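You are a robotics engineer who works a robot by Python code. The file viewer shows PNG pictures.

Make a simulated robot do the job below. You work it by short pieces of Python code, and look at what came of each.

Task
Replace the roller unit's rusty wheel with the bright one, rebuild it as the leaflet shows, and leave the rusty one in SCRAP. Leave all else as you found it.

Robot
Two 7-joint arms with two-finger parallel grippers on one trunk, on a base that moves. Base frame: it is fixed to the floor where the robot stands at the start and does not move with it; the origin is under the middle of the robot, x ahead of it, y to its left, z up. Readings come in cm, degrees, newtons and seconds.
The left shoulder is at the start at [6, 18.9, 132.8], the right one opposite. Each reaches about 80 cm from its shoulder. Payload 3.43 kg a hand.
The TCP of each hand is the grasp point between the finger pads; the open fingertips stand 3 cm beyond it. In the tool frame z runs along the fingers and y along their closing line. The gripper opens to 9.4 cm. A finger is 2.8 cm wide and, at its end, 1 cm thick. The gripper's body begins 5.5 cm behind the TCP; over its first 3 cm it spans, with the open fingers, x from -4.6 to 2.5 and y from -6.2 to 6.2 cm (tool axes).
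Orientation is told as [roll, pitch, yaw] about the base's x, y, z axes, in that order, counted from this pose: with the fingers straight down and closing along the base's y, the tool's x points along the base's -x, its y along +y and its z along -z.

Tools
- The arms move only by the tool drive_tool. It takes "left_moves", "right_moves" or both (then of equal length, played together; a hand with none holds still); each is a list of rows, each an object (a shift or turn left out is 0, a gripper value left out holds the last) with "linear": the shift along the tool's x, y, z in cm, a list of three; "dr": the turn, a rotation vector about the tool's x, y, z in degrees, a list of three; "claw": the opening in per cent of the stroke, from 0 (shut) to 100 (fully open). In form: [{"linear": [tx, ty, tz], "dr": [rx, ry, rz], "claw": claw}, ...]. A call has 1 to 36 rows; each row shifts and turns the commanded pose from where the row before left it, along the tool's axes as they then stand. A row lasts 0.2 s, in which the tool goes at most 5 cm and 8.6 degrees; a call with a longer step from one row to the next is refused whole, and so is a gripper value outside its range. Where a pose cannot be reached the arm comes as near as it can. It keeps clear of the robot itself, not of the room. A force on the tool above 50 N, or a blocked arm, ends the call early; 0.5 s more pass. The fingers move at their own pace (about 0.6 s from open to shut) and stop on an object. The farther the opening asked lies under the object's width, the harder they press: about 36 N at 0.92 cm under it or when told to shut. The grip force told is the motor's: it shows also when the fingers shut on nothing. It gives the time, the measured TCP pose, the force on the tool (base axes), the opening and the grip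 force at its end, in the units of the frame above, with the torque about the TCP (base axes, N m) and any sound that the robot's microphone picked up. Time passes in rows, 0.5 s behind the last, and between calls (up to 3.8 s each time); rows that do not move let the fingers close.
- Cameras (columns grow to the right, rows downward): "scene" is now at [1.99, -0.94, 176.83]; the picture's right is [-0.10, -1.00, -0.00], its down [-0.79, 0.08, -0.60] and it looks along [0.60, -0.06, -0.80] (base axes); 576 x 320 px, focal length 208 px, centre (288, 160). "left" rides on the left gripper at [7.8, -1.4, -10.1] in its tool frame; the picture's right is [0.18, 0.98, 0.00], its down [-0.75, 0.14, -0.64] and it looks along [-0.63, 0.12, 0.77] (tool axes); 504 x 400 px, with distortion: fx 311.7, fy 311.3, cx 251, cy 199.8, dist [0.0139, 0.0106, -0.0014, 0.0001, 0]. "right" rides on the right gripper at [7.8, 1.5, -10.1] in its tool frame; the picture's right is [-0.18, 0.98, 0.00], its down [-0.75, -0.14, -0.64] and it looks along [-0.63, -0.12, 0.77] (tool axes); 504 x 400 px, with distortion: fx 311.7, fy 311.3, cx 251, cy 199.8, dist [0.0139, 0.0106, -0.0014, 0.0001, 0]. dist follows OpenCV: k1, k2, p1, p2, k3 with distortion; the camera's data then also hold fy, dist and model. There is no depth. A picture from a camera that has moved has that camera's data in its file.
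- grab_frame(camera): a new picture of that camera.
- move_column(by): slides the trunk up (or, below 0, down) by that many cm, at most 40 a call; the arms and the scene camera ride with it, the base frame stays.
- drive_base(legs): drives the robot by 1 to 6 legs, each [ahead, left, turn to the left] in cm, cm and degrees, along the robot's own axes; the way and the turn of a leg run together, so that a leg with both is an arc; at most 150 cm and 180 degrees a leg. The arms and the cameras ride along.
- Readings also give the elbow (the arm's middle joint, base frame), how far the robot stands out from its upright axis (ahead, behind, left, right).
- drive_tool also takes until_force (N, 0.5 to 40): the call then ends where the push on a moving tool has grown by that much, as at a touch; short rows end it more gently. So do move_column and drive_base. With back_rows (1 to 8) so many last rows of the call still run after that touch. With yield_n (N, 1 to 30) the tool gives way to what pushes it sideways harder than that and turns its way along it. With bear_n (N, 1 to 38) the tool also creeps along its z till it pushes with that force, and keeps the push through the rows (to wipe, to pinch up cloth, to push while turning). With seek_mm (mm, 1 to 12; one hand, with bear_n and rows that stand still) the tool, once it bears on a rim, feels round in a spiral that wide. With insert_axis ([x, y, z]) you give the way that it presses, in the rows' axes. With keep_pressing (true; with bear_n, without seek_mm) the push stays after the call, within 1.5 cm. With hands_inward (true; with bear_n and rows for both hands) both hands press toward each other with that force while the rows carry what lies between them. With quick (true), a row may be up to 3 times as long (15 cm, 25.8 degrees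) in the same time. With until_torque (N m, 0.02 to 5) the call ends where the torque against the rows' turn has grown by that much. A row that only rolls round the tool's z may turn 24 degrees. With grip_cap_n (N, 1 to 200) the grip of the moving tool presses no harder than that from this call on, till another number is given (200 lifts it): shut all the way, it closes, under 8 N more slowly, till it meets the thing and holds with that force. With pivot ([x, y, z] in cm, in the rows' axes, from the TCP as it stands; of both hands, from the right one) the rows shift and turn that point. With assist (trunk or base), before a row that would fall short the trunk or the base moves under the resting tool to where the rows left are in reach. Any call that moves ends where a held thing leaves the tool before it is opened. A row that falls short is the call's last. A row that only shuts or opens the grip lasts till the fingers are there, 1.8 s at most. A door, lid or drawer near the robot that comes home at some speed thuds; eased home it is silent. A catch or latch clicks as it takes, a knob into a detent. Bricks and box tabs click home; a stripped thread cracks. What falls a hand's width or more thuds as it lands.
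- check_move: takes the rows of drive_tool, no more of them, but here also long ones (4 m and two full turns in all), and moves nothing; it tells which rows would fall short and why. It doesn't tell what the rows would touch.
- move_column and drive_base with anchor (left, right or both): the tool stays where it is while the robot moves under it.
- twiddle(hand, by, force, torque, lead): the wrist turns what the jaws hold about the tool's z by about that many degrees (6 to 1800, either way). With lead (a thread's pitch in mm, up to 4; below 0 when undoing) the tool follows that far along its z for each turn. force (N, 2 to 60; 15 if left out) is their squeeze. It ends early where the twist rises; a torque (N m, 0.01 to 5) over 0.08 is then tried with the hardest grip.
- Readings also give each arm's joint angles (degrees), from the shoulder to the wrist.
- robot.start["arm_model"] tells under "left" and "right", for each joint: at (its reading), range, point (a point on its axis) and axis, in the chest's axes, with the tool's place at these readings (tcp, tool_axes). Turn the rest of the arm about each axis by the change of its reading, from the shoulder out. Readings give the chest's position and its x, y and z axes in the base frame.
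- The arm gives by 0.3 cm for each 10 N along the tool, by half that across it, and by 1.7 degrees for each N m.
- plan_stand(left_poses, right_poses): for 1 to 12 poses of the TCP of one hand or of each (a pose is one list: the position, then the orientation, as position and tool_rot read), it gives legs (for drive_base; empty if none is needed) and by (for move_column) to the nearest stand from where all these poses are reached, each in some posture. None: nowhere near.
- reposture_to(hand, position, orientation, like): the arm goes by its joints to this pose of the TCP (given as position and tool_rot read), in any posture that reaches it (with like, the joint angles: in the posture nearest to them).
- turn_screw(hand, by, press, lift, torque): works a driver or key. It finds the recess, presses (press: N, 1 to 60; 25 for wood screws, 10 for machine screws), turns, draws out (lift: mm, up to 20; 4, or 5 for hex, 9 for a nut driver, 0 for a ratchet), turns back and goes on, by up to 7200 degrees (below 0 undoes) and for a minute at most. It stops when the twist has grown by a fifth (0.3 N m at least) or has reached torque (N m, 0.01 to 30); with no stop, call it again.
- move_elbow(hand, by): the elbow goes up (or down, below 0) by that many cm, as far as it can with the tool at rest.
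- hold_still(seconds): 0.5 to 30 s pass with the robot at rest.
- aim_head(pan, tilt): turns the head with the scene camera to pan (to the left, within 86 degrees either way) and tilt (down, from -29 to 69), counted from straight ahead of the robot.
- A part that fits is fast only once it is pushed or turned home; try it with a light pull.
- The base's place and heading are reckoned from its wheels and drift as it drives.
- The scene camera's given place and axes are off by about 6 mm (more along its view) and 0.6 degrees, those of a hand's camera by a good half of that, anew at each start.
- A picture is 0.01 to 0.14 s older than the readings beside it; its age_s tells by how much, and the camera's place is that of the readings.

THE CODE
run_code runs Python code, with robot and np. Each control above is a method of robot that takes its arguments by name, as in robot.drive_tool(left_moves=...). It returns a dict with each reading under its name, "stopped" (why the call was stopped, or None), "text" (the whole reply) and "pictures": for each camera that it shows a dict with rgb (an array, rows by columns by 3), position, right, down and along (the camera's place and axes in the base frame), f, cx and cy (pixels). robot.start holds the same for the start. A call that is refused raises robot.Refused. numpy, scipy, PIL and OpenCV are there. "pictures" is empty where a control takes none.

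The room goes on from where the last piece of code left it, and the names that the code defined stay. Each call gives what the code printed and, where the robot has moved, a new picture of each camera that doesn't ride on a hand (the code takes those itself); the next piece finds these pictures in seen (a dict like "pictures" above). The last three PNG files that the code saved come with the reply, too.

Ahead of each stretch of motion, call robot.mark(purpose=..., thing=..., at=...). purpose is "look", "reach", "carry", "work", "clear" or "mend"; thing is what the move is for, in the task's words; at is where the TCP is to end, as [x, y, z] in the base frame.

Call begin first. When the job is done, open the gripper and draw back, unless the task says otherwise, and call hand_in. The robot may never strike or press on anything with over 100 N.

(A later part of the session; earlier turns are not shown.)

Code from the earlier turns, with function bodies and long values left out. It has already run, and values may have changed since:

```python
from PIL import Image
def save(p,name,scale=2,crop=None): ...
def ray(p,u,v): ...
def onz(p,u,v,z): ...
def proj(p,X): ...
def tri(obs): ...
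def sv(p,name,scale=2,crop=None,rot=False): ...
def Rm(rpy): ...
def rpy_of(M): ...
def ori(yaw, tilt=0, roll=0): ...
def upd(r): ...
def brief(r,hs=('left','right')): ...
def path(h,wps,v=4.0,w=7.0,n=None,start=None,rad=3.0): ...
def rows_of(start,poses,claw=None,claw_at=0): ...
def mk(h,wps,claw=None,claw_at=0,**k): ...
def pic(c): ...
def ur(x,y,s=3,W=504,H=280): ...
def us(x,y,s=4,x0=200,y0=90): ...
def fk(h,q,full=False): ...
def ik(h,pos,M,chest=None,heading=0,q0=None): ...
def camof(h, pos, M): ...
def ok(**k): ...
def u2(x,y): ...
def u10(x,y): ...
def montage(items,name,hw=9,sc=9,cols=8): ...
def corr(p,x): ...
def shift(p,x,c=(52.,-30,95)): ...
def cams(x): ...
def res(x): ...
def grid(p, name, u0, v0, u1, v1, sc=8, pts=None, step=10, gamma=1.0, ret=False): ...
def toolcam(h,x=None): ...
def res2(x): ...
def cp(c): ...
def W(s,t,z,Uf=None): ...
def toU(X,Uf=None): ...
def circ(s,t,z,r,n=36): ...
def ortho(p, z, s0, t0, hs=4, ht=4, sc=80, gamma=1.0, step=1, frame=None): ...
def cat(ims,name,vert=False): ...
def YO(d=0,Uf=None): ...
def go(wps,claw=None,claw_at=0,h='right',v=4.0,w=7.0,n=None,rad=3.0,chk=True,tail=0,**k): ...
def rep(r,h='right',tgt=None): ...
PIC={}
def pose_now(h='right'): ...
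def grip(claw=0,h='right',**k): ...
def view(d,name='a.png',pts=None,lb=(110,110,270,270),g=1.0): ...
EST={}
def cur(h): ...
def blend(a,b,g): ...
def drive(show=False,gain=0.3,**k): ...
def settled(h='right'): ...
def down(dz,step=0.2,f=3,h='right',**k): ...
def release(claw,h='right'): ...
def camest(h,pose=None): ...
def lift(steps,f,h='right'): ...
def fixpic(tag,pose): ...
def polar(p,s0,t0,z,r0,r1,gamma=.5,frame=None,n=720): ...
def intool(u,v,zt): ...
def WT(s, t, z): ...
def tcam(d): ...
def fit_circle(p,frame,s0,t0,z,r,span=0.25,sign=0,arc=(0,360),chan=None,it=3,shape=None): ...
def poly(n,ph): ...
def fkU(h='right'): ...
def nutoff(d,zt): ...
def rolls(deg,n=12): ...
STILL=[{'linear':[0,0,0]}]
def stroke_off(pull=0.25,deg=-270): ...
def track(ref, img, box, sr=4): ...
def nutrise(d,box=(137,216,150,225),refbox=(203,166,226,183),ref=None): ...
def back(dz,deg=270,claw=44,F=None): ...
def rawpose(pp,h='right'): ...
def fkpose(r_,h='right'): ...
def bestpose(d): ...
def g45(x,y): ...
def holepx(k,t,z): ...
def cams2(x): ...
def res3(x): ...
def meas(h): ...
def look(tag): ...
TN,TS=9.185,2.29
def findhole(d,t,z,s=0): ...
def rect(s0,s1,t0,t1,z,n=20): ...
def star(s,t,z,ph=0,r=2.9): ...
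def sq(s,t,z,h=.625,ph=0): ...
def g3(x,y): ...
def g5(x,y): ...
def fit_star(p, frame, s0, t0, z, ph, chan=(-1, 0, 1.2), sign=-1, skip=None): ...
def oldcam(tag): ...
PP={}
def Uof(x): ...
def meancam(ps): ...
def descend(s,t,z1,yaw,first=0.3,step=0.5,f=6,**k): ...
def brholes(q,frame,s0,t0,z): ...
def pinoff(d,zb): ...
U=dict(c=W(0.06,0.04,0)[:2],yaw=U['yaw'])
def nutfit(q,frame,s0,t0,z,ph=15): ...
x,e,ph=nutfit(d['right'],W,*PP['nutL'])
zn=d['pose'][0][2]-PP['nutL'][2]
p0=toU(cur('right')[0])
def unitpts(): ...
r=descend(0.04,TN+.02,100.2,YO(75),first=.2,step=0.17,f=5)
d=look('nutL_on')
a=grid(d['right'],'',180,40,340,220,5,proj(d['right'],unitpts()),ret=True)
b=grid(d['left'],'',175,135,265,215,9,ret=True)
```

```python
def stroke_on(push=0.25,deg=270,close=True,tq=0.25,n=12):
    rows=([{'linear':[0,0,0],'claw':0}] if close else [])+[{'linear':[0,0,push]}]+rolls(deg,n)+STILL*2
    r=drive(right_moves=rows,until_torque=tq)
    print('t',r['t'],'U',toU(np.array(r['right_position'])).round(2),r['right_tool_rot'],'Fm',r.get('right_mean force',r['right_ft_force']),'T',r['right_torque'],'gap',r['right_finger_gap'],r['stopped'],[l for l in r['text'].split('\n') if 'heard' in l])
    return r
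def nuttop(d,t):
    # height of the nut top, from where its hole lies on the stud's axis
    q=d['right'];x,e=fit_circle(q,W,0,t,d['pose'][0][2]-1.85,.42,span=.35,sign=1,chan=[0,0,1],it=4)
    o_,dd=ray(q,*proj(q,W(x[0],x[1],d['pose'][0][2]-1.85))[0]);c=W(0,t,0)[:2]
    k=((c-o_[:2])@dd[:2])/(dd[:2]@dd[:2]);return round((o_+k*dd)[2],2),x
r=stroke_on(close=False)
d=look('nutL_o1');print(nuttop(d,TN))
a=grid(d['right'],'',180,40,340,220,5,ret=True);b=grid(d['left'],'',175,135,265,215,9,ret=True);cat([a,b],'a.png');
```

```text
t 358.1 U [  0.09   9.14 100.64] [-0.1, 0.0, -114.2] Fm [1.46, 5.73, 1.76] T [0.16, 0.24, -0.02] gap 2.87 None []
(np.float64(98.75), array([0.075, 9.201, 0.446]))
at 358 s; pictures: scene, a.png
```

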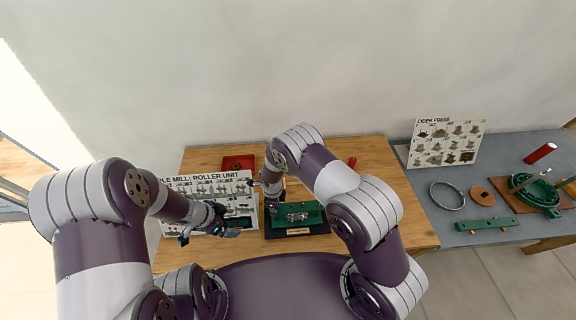

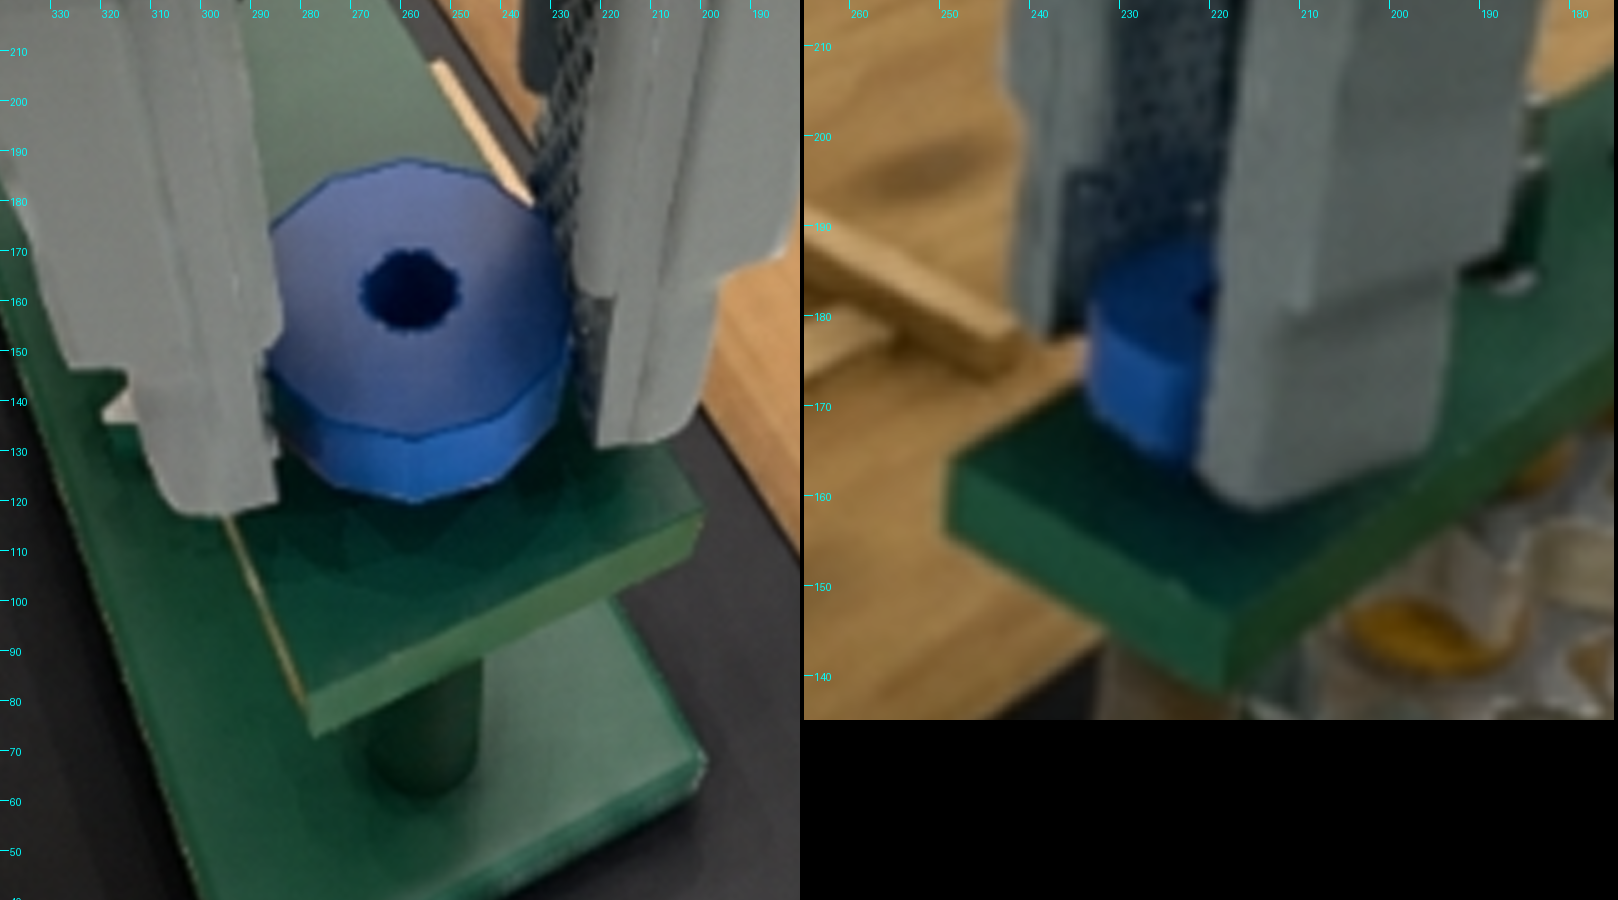

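```python
turns=.75;push=.25
for i in range(3):
    F=r.get('right_mean force',r['right_ft_force'])
    back(-(push-0.094),deg=-270,F=F);d=look('nutL_ob%d'%i);print(turns,nuttop(d,TN),toU(d['pose'][0]).round(2),rpy_of(d['pose'][1]).round(2))
    r=stroke_on(push);turns+=.75
    if r['stopped']:break
d=look('nutL_o4');print(turns,nuttop(d,TN))
a=cat([grid(PIC[k]['right'],'',190,70,320,200,4,ret=True) for k in('nutL_o1','nutL_o4','nutL_pre2')],None);b=cat([grid(PIC[k]['left'],'',195,135,260,200,8,ret=True) for k in('nutL_ob0','nutL_ob1','nutL_ob2')],None);cat([a,b],'a.png',True);
```

```text
0.75 (np.float64(98.71), array([0.078, 9.107, 0.428])) [  0.04   9.16 100.72] [ -0.04   0.21 156.2 ]
t 365.9 U [ -0.04   9.23 100.68] [-0.1, 0.2, -114.0] Fm [0.14, 1.21, 4.01] T [0.05, 0.04, 0.06] gap 2.84 None []
1.5 (np.float64(98.7), array([0.075, 9.163, 0.428])) [  0.04   9.21 100.67] [  0.1   -0.1  155.89]
t 373.8 U [  0.09   9.22 100.66] [0.1, 0.0, -114.7] Fm [-0.58, 0.02, 4.31] T [0.01, 0.06, 0.04] gap 2.85 None []
2.25 (np.float64(98.64), array([0.054, 9.167, 0.432])) [ -0.02   9.21 100.58] [ -0.12   0.19 155.96]
t 381.6 U [  0.05   9.37 100.45] [-0.1, 0.0, -114.2] Fm [-0.77, 0.25, 3.66] T [0.02, 0.03, 0.08] gap 2.87 None []
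3.0 (np.float64(98.42), array([0.054, 9.333, 0.437]))
at 382 s; pictures: scene, a.png
```

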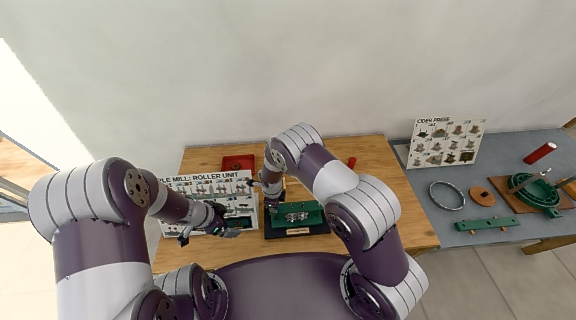

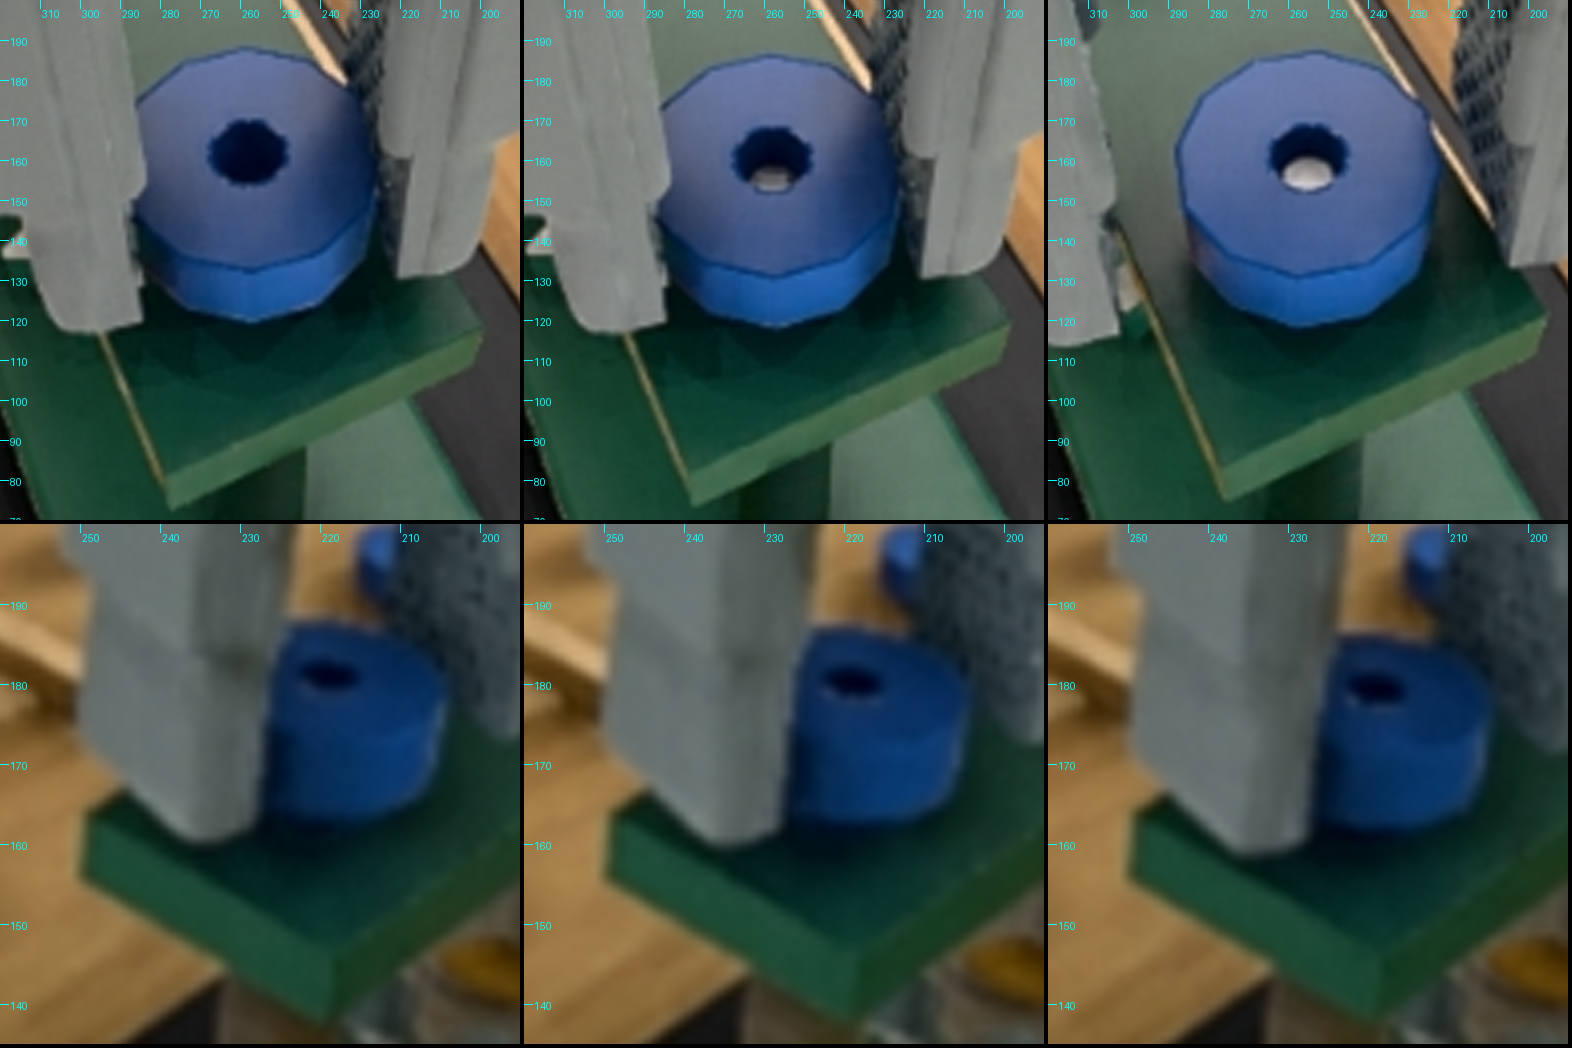

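```python
F=r['right_mean force']
back(-(push-0.094),deg=-270,F=F);d=look('nutL_ob3')
r=stroke_on(push,tq=0.2,n=14);turns+=.75
if not r['stopped']:
    F=r['right_mean force'];back(-(push-0.094),deg=-270,F=F);d=look('nutL_ob4')
    r=stroke_on(0.2,tq=0.2,n=26)
d=look('nutL_o6');print(r['text'])
a=grid(d['right'],'',180,40,340,220,5,ret=True);b=grid(d['left'],'',175,135,265,215,9,ret=True);cat([a,b],'a.png');
```

```text
t 389.9 U [  0.03   9.19 100.42] [0.0, 0.0, -114.2] Fm [-0.51, -0.49, 7.02] T [0.01, -0.02, 0.02] gap 2.89 None []
t 398.1 U [  0.02   9.14 100.44] [-0.2, -0.2, 43.6] Fm [-3.2, 1.0, 1.0] T [0.0, -0.02, -0.13] gap 2.86 stopped in row 15 (right hand): the torque grew by the amount asked; the commanded pose is now the measured one []
t: 398.1
left_position: [48.87, -3.38, 109.89]
left_tool_rot: [-0.1, -22.3, -66.9]
left_ft_force: [0.1, -0.4, -0.3]
left_torque: [0.0, 0.01, 0.03]
left_finger_gap: 9.42
left_gripper_force: 0.1
left_joint angles: [16.2, -18.7, 75.4, 107.6, 67.6, 23.2, -138.9]
left_elbow: [35.25, 2.34, 153.57]
right_position: [55.02, -20.8, 100.44]
right_tool_rot: [-0.2, -0.2, 43.6]
right_ft_force: [-3.2, 1.0, 1.0]
right_torque: [0.0, -0.02, -0.13]
right_finger_gap: 2.86
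right_gripper_force: 36.5
right_joint angles: [-32.2, 40.2, 37.3, 83.3, -0.2, 18.9, -20.0]
right_elbow: [43.69, -25.78, 145.4]
right joints allow a turn about the tool's z of: [190.0, -150.0]
trunk travel left (down, up): [-90.4, 8.6]
robot x, y, heading: [16.45, -16.61, -8.6]
stands out: [44.2, 25.2, 29.7, 27.8]
chest position: [16.25, -16.44, 133.05]
chest axes: [[0.9882, -0.1533, -0.0008], [0.1533, 0.9882, -0.001], [0.0009, 0.0009, 1.0]]
head pan, tilt: [-5.6, 52.7]
stopped in row 15 (right hand): the torque grew by the amount asked; the commanded pose is now the measured one
at 398 s; pictures: scene, a.png
```

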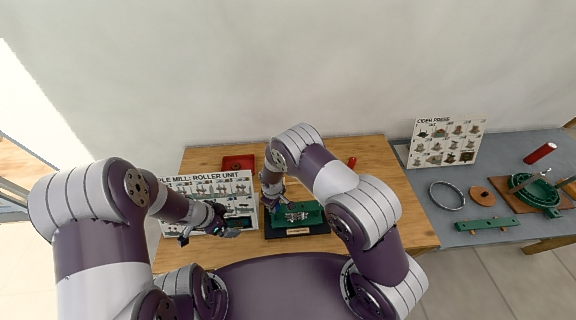

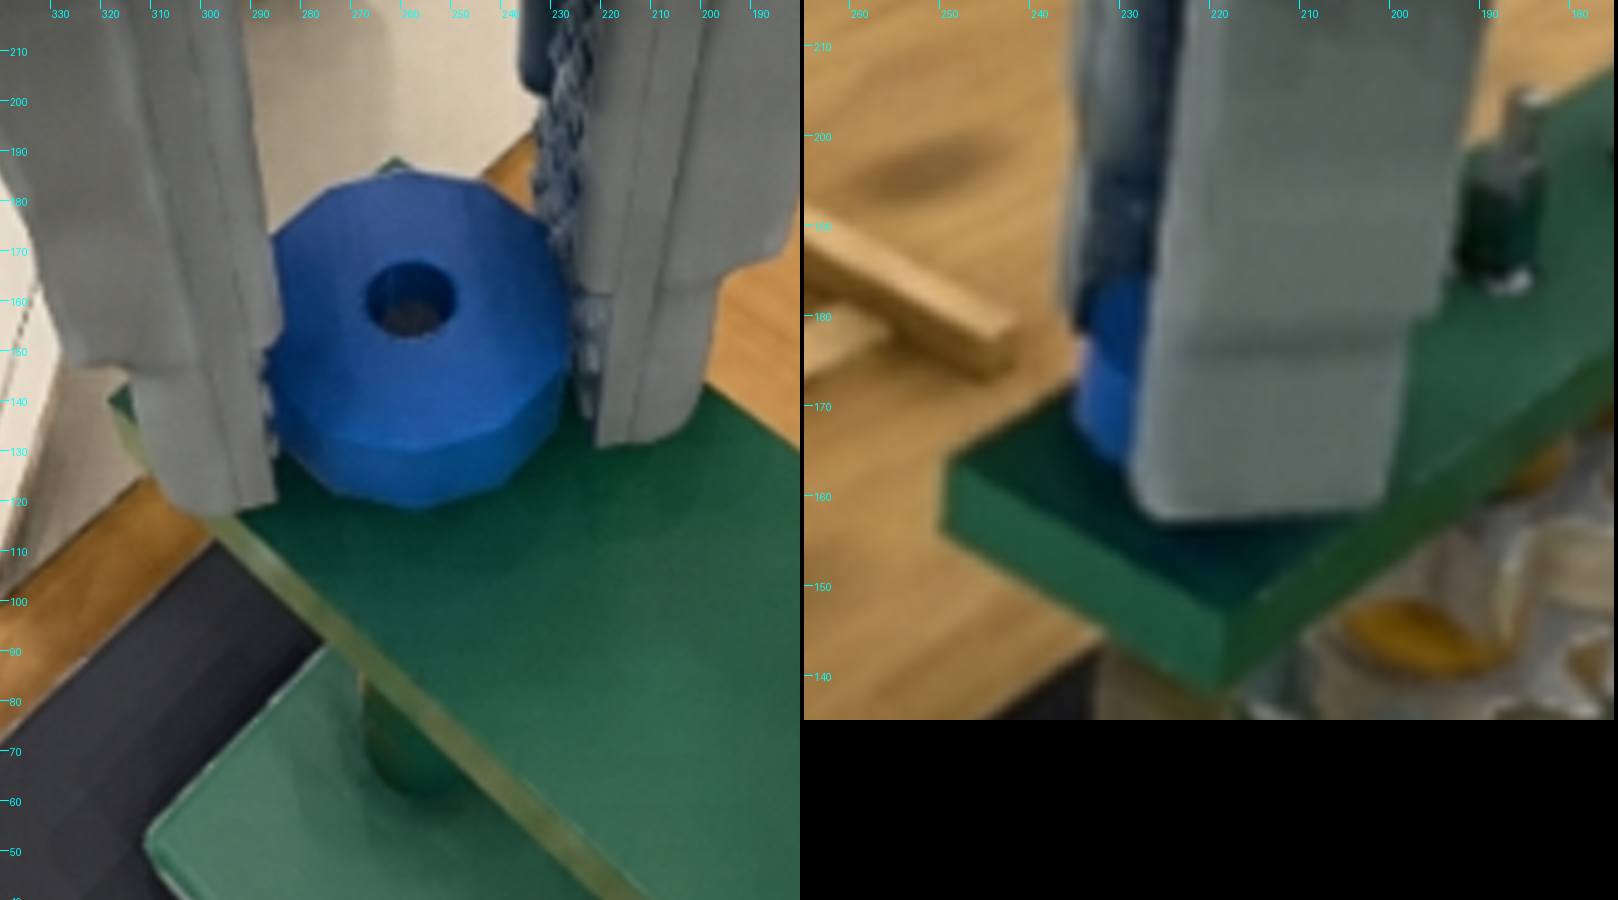

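```python
r=drive(right_moves=[{'dr':[0,0,1.5]}]*12+STILL*2,until_torque=0.5);rep(r)
d=look('nutL_o7')
a=cat([grid(PIC[k]['right'],'',200,100,310,200,6,ret=True,gamma=.7) for k in('nutL_o6','nutL_o7')],'a.png')
for k in('nutL_o6','nutL_o7'): print(nutfit(PIC[k]['right'],W,0,TN,PIC[k]['pose'][0][2]-1.95,0))
```

```text
t 402.8 U [  0.03   9.15 100.44] rot [0.0, 0.1, 29.9] err None F [-3.9, 2.5, -0.7] T [0.14, 0.06, -0.2] gap 2.86 gf 35.5 stop stopped in row 11 (right hand): the torque grew by the amount asked; the commanded pose is now the measured one ['stopped in row 11 (right hand): the torque grew by the amount asked; the commanded pose is now the measured one']
(array([-0.049,  9.192,  0.428]), np.float64(0.007), (np.float64(0.013), np.int64(6)))
(array([-0.054,  9.202,  0.428]), np.float64(0.006), (np.float64(0.011), np.int64(4)))
at 403 s; pictures: scene, a.png
```

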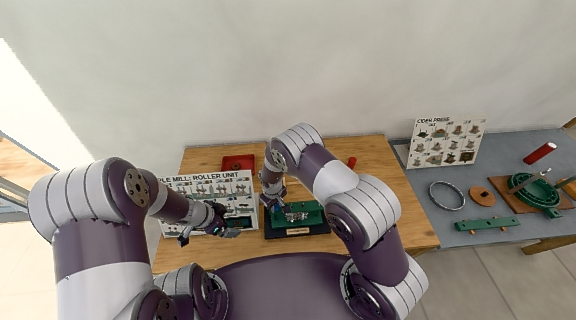

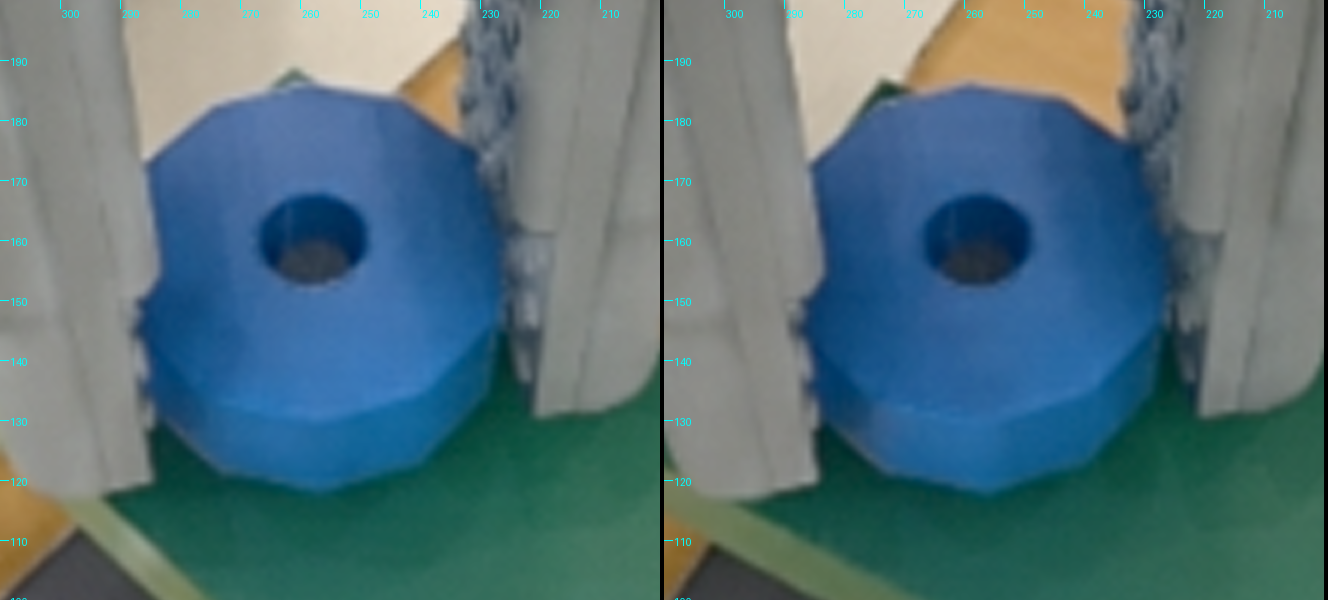

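```python
r=drive(right_moves=[{'dr':[0,0,1.5]}]*9+STILL*2,until_torque=0.8);rep(r)
d=look('nutL_o8')
a=cat([grid(PIC[k]['right'],'',200,100,310,200,6,ret=True,gamma=.7) for k in('nutL_o7','nutL_o8')],'a.png')
```

```text
t 407.0 U [  0.04   9.16 100.44] rot [0.0, 0.2, 18.0] err None F [-0.1, 2.6, -0.4] T [-0.42, 0.06, 0.47] gap 2.92 gf 35.3 stop None []
at 407 s; pictures: scene, a.png
```

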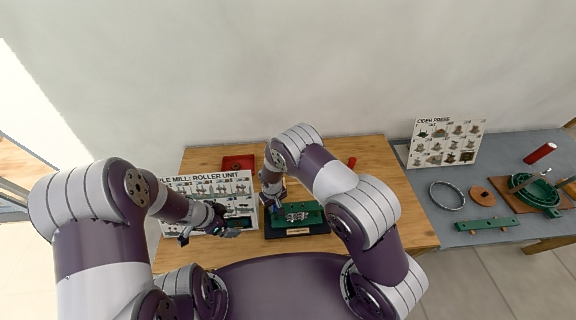

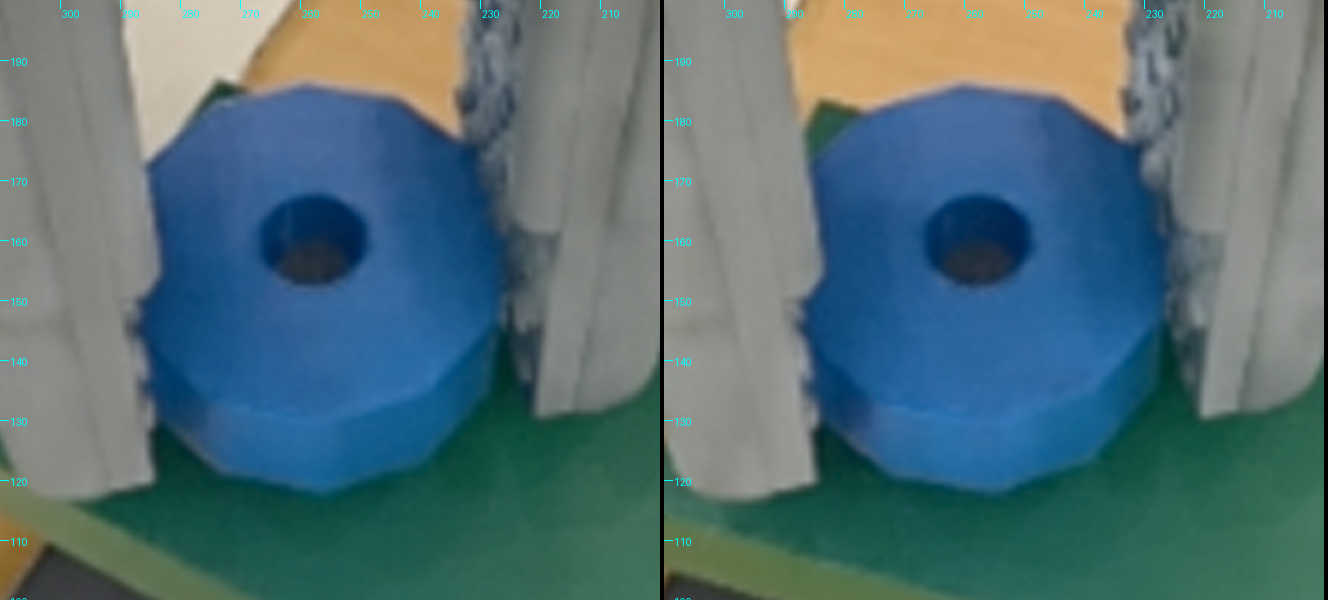

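```python
import inspect
d=look('nutL_fin');view(d,'a.png',unitpts())
print(toU(d['pose'][0]),toU(cur('right')[0]))
for k in ['nutL_pick','nutL_g2','nutL_over','nutL_on','nutR_set','nutR_rel','nutR_pre2','nutR_up']:
    p,M=PIC[k]['pose'];print(k,toU(p).round(2),PIC[k]['r']['right_tool_rot'],PIC[k]['r']['right_joints'] if 'right_joints' in PIC[k]['r'] else None)
print([k for k in PIC['nutL_fin']['r'].keys()])
Image.fromarray(np.asarray(robot.grab_frame(camera='scene')['pictures']['scene']['rgb']).astype(np.uint8)).resize((1152,640),Image.BICUBIC).save('b.png')
```

```text
[ -0.0235239    9.22717831 100.37302711] [ -0.03358051   9.19266295 100.38758572]
nutL_pick [ 16.07 -24.73  88.39] [-0.2, -0.2, 80.4] None
nutL_g2 [ 16.08 -24.64  85.7 ] [0.1, 0.0, 89.1] None
nutL_over [  0.     9.25 102.13] [0.3, -0.1, 155.8] None
nutL_on [  0.05   9.22 100.77] [0.0, 0.3, 155.8] None
nutR_set [ 15.91 -18.65  85.76] [0.5, -0.4, 81.5] None
nutR_rel [ 15.91 -18.65  85.76] [0.5, -0.4, 81.5] None
nutR_pre2 [ -0.21  -8.99 100.23] [0.0, -0.3, 66.5] None
nutR_up [ -0.45  -8.9  102.77] [0.0, 1.3, 155.6] None
['stopped', 'text', 't', 'left_position', 'left_tool_rot', 'left_ft_force', 'left_mean force', 'left_torque', 'left_finger_gap', 'left_gripper_force', 'left_joint angles', 'left_elbow', 'right_position', 'right_tool_rot', 'right_ft_force', 'right_mean force', 'right_torque', 'right_finger_gap', 'right_gripper_force', 'right_joint angles', 'right_elbow', "right joints allow a turn about the tool's z of", 'trunk travel left (down, up)', 'robot x, y, heading', 'stands out', 'chest position', 'chest axes', 'head pan, tilt', 'pictures']
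at 407 s; pictures: a.png, b.png
```

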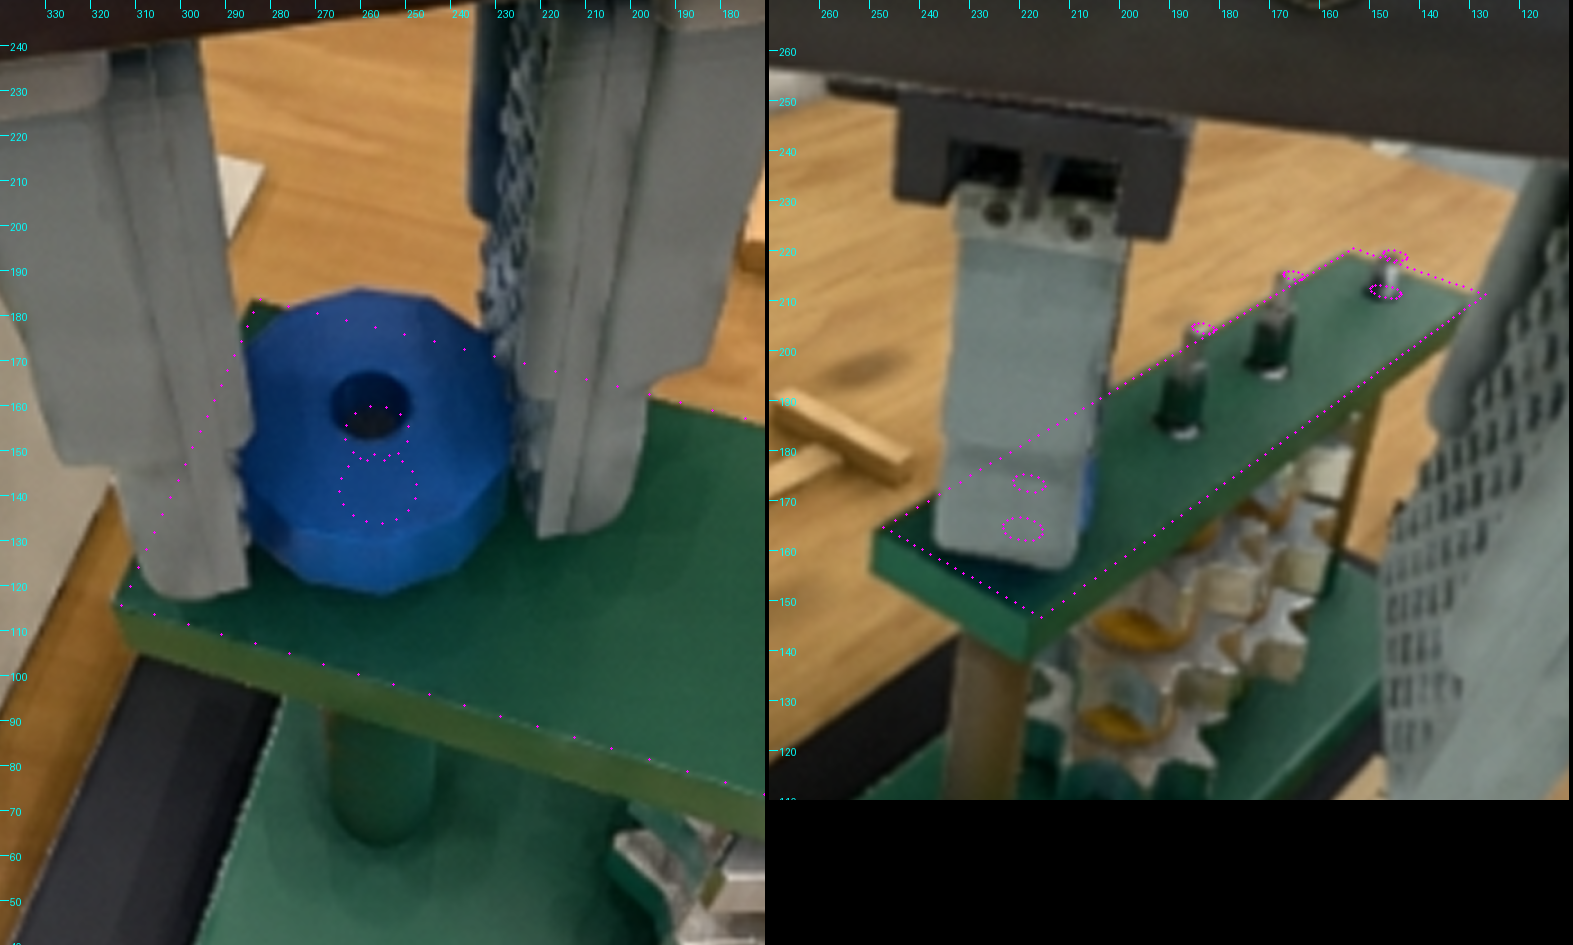

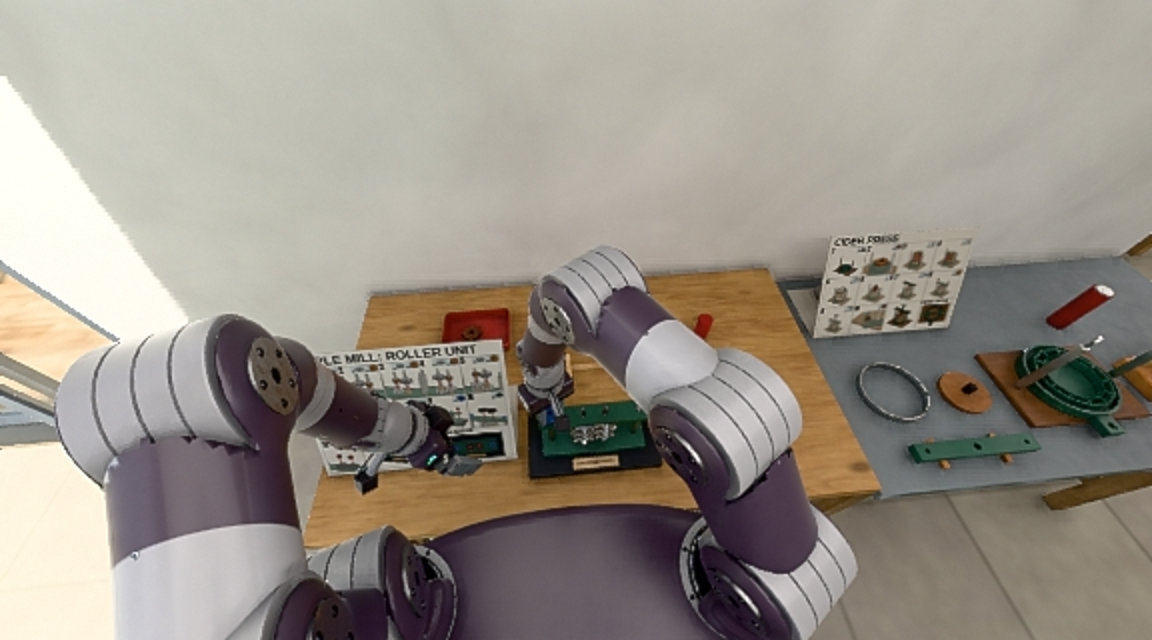

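```python
q=PIC['nutL_pick']['right']
a=Image.fromarray(np.asarray(q['rgb']).astype(np.uint8)).rotate(180).resize((1008,800),Image.BICUBIC)
b=ortho(q,83.87,16,-20,5,5,80)
cat([a,b],'a.png')
print(nutfit(q,W,16.0,-19.2,83.87,23))
```

```text
(array([ 16.055, -19.176,   0.415]), np.float64(0.012), (np.float64(0.017), np.int64(31)))
at 407 s; pictures: a.png
```

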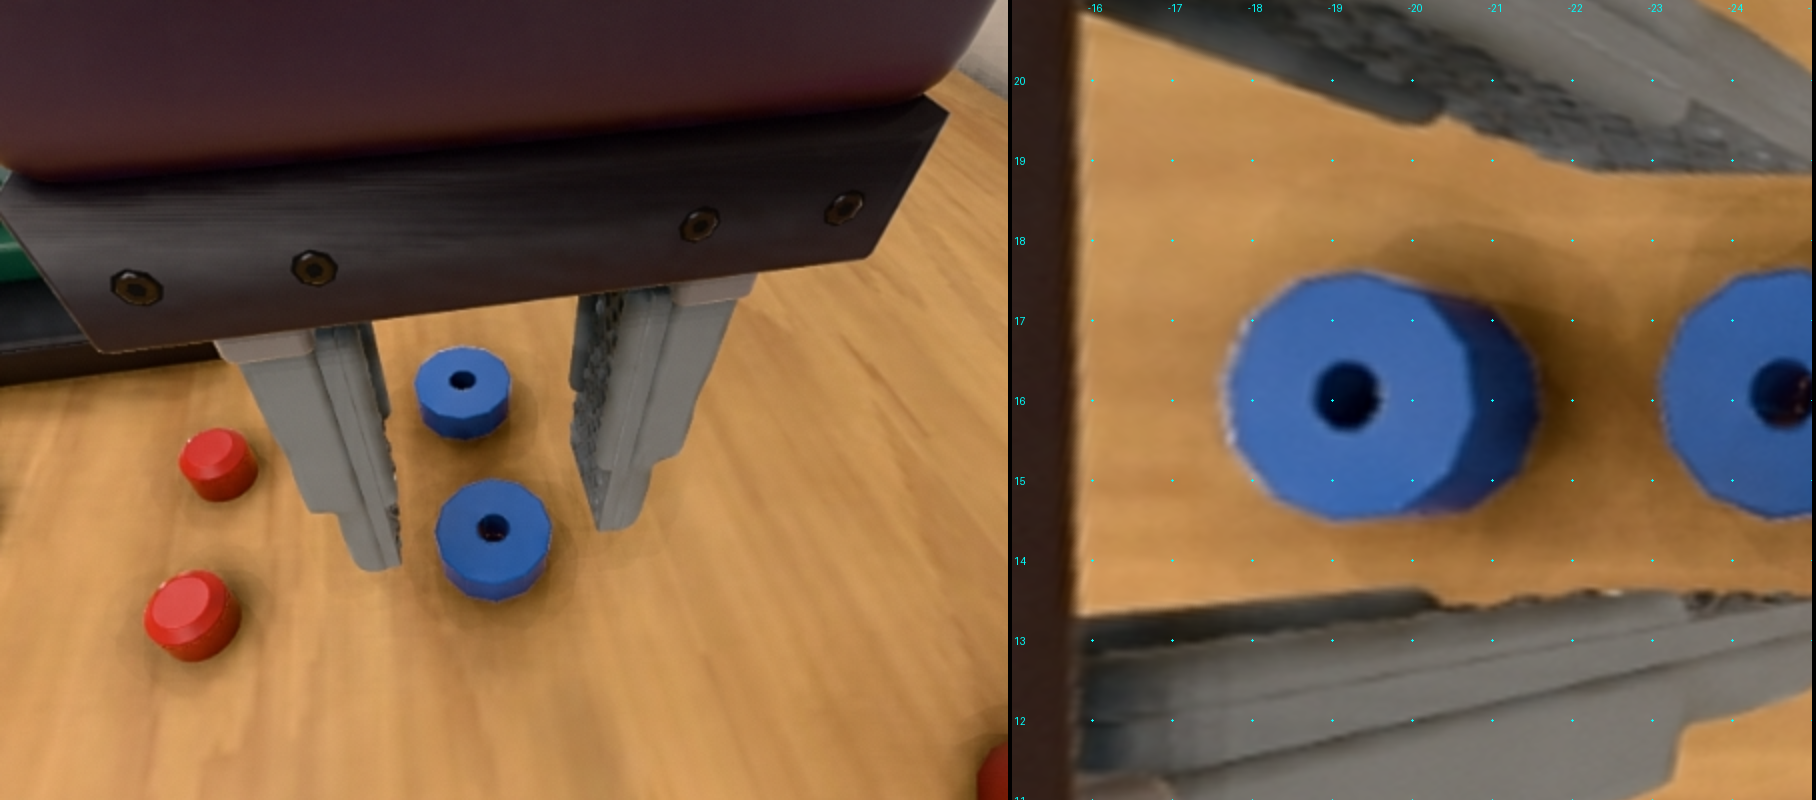

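```python
robot.mark(purpose='clear',thing='left blue nut',at=W(0,TN,104.5).tolist())
release(48)
robot.mark(purpose='reach',thing='right blue nut',at=W(16.03,-19.19,85.72).tolist())
p,M=cur('right')
go([(W(0,TN,104.9),M),(W(11.5,-12,104.0),YO(0)),(W(16.03,-19.19,96),YO(8)),(W(16.03,-19.19,88.4),YO(8))],claw=48,v=4.0,rad=2.5)
d=look('nutR_pick');print(toU(d['pose'][0]).round(2),rpy_of(d['pose'][1]).round(2))
print(nutfit(d['right'],W,16.03,-19.19,83.87,23))
a=grid(d['right'],'',170,40,340,250,4.5,None,ret=True);b=ortho(d['right'],83.87,16,-19.2,4,4,100);cat([a,b],'a.png')
b=grid(d['left'],'b.png',110,110,270,270,5,proj(d['left'],unitpts()))
```

```text
t 407.6 U [  0.03   9.16 100.47] rot [-0.1, 0.1, 16.9] err None F [0.0, -0.2, 0.1] T [-0.01, -0.02, -0.02] gap 4.46 gf 0.0 stop None []
t 412.3 U [ 16.1  -19.27  88.21] rot [0.0, 0.0, 88.9] err [ 0.07 -0.08 -0.19] F [0.6, 0.0, 0.4] T [0.02, 0.01, 0.01] gap 4.46 gf 0.1 stop None []
[ 16.1  -19.28  88.22] [-0.   -0.02 88.88]
(array([ 16.031, -18.974,   0.432]), np.float64(0.008), (np.float64(0.013), np.int64(19)))
at 412 s; pictures: scene, a.png, b.png
```

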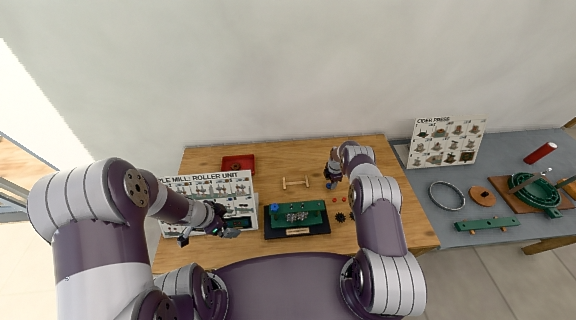

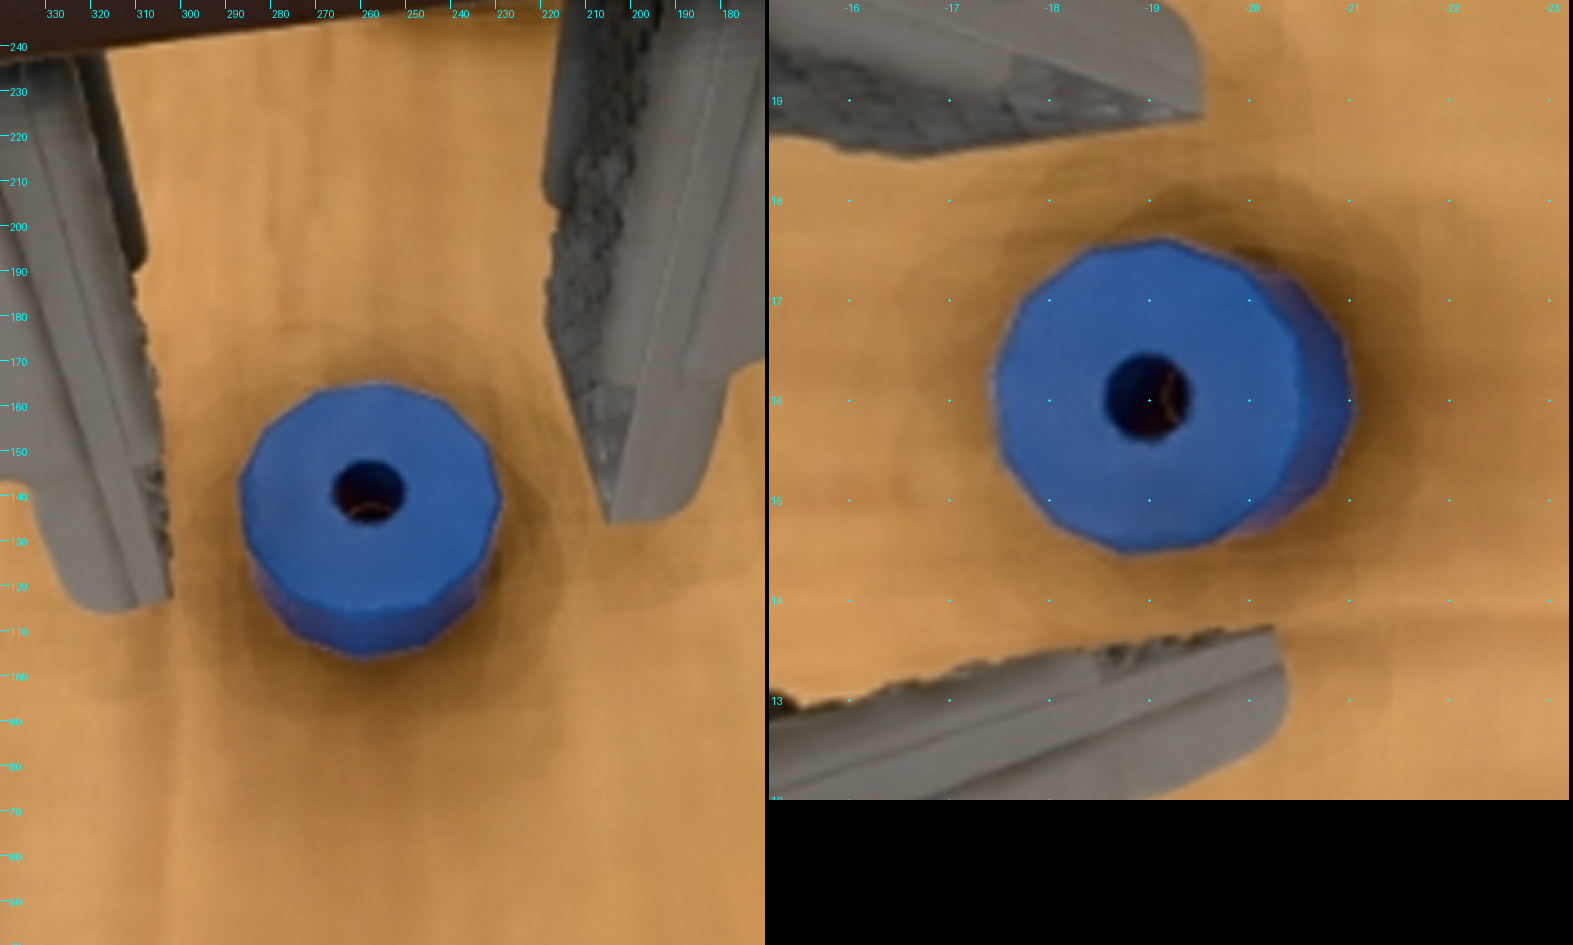

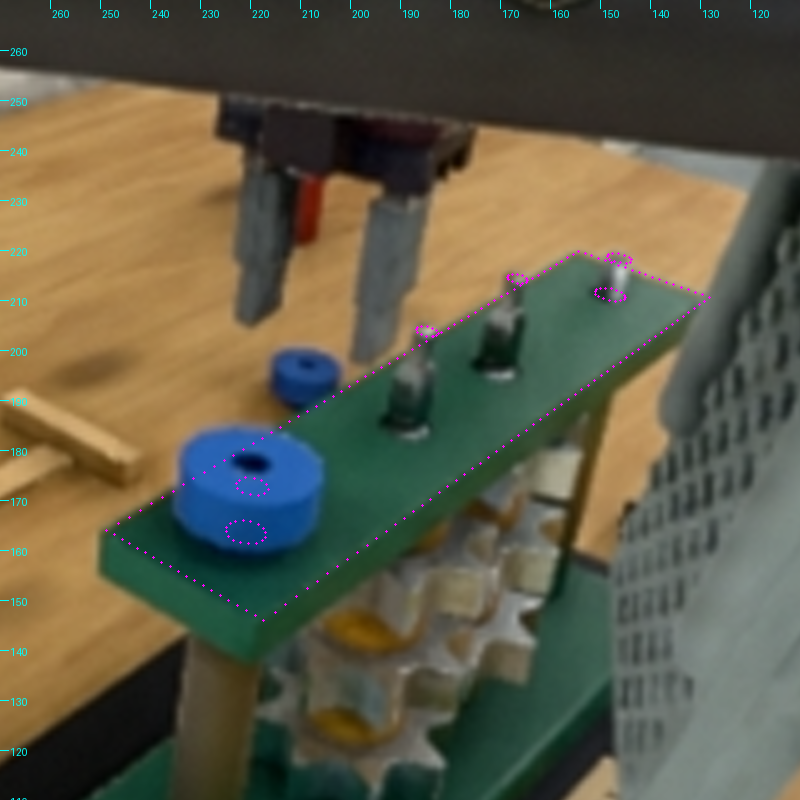

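```python
print('L pick',nutfit(PIC['nutL_pick']['right'],W,16.07,-24.68,83.87,23))
print('L g2',nutfit(PIC['nutL_g2']['right'],W,16.07,-24.68,83.87,23))
print('R from L g2',fit_circle(PIC['nutL_g2']['right'],W,16.05,-19.1,83.87,.42,span=.35,sign=1,chan=[0,0,1],it=4))
for k in ['nutR_rel','nutL_set','nutL_rel']:
    try: print(k,toU(PIC[k]['pose'][0]).round(2),fit_circle(PIC[k]['right'],W,16.05,-19.1,83.87,.42,span=.35,sign=1,chan=[0,0,1],it=4))
    except Exception as e: print(e)
d=look('nutR_pick');print(toU(d['pose'][0]).round(2),rpy_of(d['pose'][1]).round(2))
for z in (83.7,83.87,84.0,84.2):
    print(z,fit_circle(d['right'],W,16.03,-19.0,z,.42,span=.35,sign=1,chan=[0,0,1],it=4),fit_circle(PIC['nutL_pick']['right'],W,16.03,-19.15,z,.42,span=.35,sign=1,chan=[0,0,1],it=4))
print(toU(np.array(d['r']['right_position'])),toU(pose_now('right')[0]),toU(fkpose(d['r'])[0]))
print(d['r']['right_joint angles'],PIC['nutL_pick']['r']['right_joint angles'],d['r']['chest position'],PIC['nutL_pick']['r']['chest position'])
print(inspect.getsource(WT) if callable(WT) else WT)
for k in ['nutL_g2','nutL_over','nutR_up','nutL_up']:
    dd=PIC[k]
    for z in (1.85,):
        try: print(k,fit_circle(tcam(dd),WT,0,0,z,.42,span=.35,sign=1,chan=[0,0,1],it=4))
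        except Exception as e: print(k,e)
```

```text
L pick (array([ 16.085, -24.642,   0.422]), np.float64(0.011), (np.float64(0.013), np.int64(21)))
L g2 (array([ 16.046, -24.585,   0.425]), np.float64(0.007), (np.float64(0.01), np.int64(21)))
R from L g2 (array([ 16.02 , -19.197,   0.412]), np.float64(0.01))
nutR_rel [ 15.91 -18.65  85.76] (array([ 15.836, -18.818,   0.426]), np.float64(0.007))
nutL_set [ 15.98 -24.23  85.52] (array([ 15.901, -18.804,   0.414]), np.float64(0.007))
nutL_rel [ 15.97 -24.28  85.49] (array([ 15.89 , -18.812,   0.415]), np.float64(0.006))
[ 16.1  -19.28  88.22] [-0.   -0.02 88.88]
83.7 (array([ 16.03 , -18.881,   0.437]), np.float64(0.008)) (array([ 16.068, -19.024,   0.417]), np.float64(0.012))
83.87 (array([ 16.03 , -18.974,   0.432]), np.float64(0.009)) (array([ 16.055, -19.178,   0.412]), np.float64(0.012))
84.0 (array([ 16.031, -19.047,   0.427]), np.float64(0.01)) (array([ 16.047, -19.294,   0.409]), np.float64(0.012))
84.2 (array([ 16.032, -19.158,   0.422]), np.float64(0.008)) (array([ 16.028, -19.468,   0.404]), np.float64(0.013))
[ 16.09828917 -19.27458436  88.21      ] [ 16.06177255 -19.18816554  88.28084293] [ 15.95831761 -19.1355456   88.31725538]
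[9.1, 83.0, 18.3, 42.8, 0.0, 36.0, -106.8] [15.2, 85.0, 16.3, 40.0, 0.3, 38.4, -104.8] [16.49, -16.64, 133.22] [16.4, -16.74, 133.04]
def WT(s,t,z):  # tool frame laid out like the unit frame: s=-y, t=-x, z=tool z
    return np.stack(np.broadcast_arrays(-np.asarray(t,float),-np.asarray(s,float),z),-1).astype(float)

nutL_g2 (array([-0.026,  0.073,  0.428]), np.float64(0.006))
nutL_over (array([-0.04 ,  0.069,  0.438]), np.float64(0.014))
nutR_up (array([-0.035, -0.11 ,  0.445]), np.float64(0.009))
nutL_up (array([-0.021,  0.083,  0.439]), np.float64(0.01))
at 412 s; pictures: none, as the robot has not moved
```

```python
EST['right']=blend(cur('right'),d['pose'],.8)
descend(16.03,-19.03,85.72,YO(6),first=.6,step=.5,f=6)
grip(0)
d=look('nutR_g2');print(toU(d['pose'][0]).round(2),rpy_of(d['pose'][1]).round(2))
print('tool',fit_circle(tcam(d),WT,0,0,1.85,.42,span=.35,sign=1,chan=[0,0,1],it=4), 'world',nutfit(d['right'],W,16.03,-19.05,83.87,21))
cat([grid(d['right'],'',170,60,340,250,4.5,None,ret=True),grid(PIC['nutL_g2']['right'],'',170,60,340,250,4.5,None,ret=True)],'a.png')
```

```text
t 413.8 U [ 16.02 -19.    85.66] rot [-0.1, 0.0, 86.7] err [-0.01  0.03 -0.06] F [-0.1, 1.0, 0.5] T [0.0, 0.01, 0.02] gap 4.46 gf 0.1 stop None []
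  est U [ 16.02 -19.01  85.72] rpy [-0.03  0.01 86.79] | meas [ 16.01 -18.97  85.74] [-0.11  0.02 86.72]
t 415.0 U [ 16.02 -19.01  85.66] rot [0.1, 0.0, 86.7] err None F [-0.2, 0.2, -0.4] T [-0.01, 0.01, 0.02] gap 2.85 gf 36.2 stop None []
[ 15.98 -19.    85.7 ] [ 0.09  0.01 86.75]
tool (array([-0.027, -0.079,  0.427]), np.float64(0.007)) world (array([ 15.954, -19.097,   0.427]), np.float64(0.008), (np.float64(0.014), np.int64(25)))
at 415 s; pictures: scene, a.png
```

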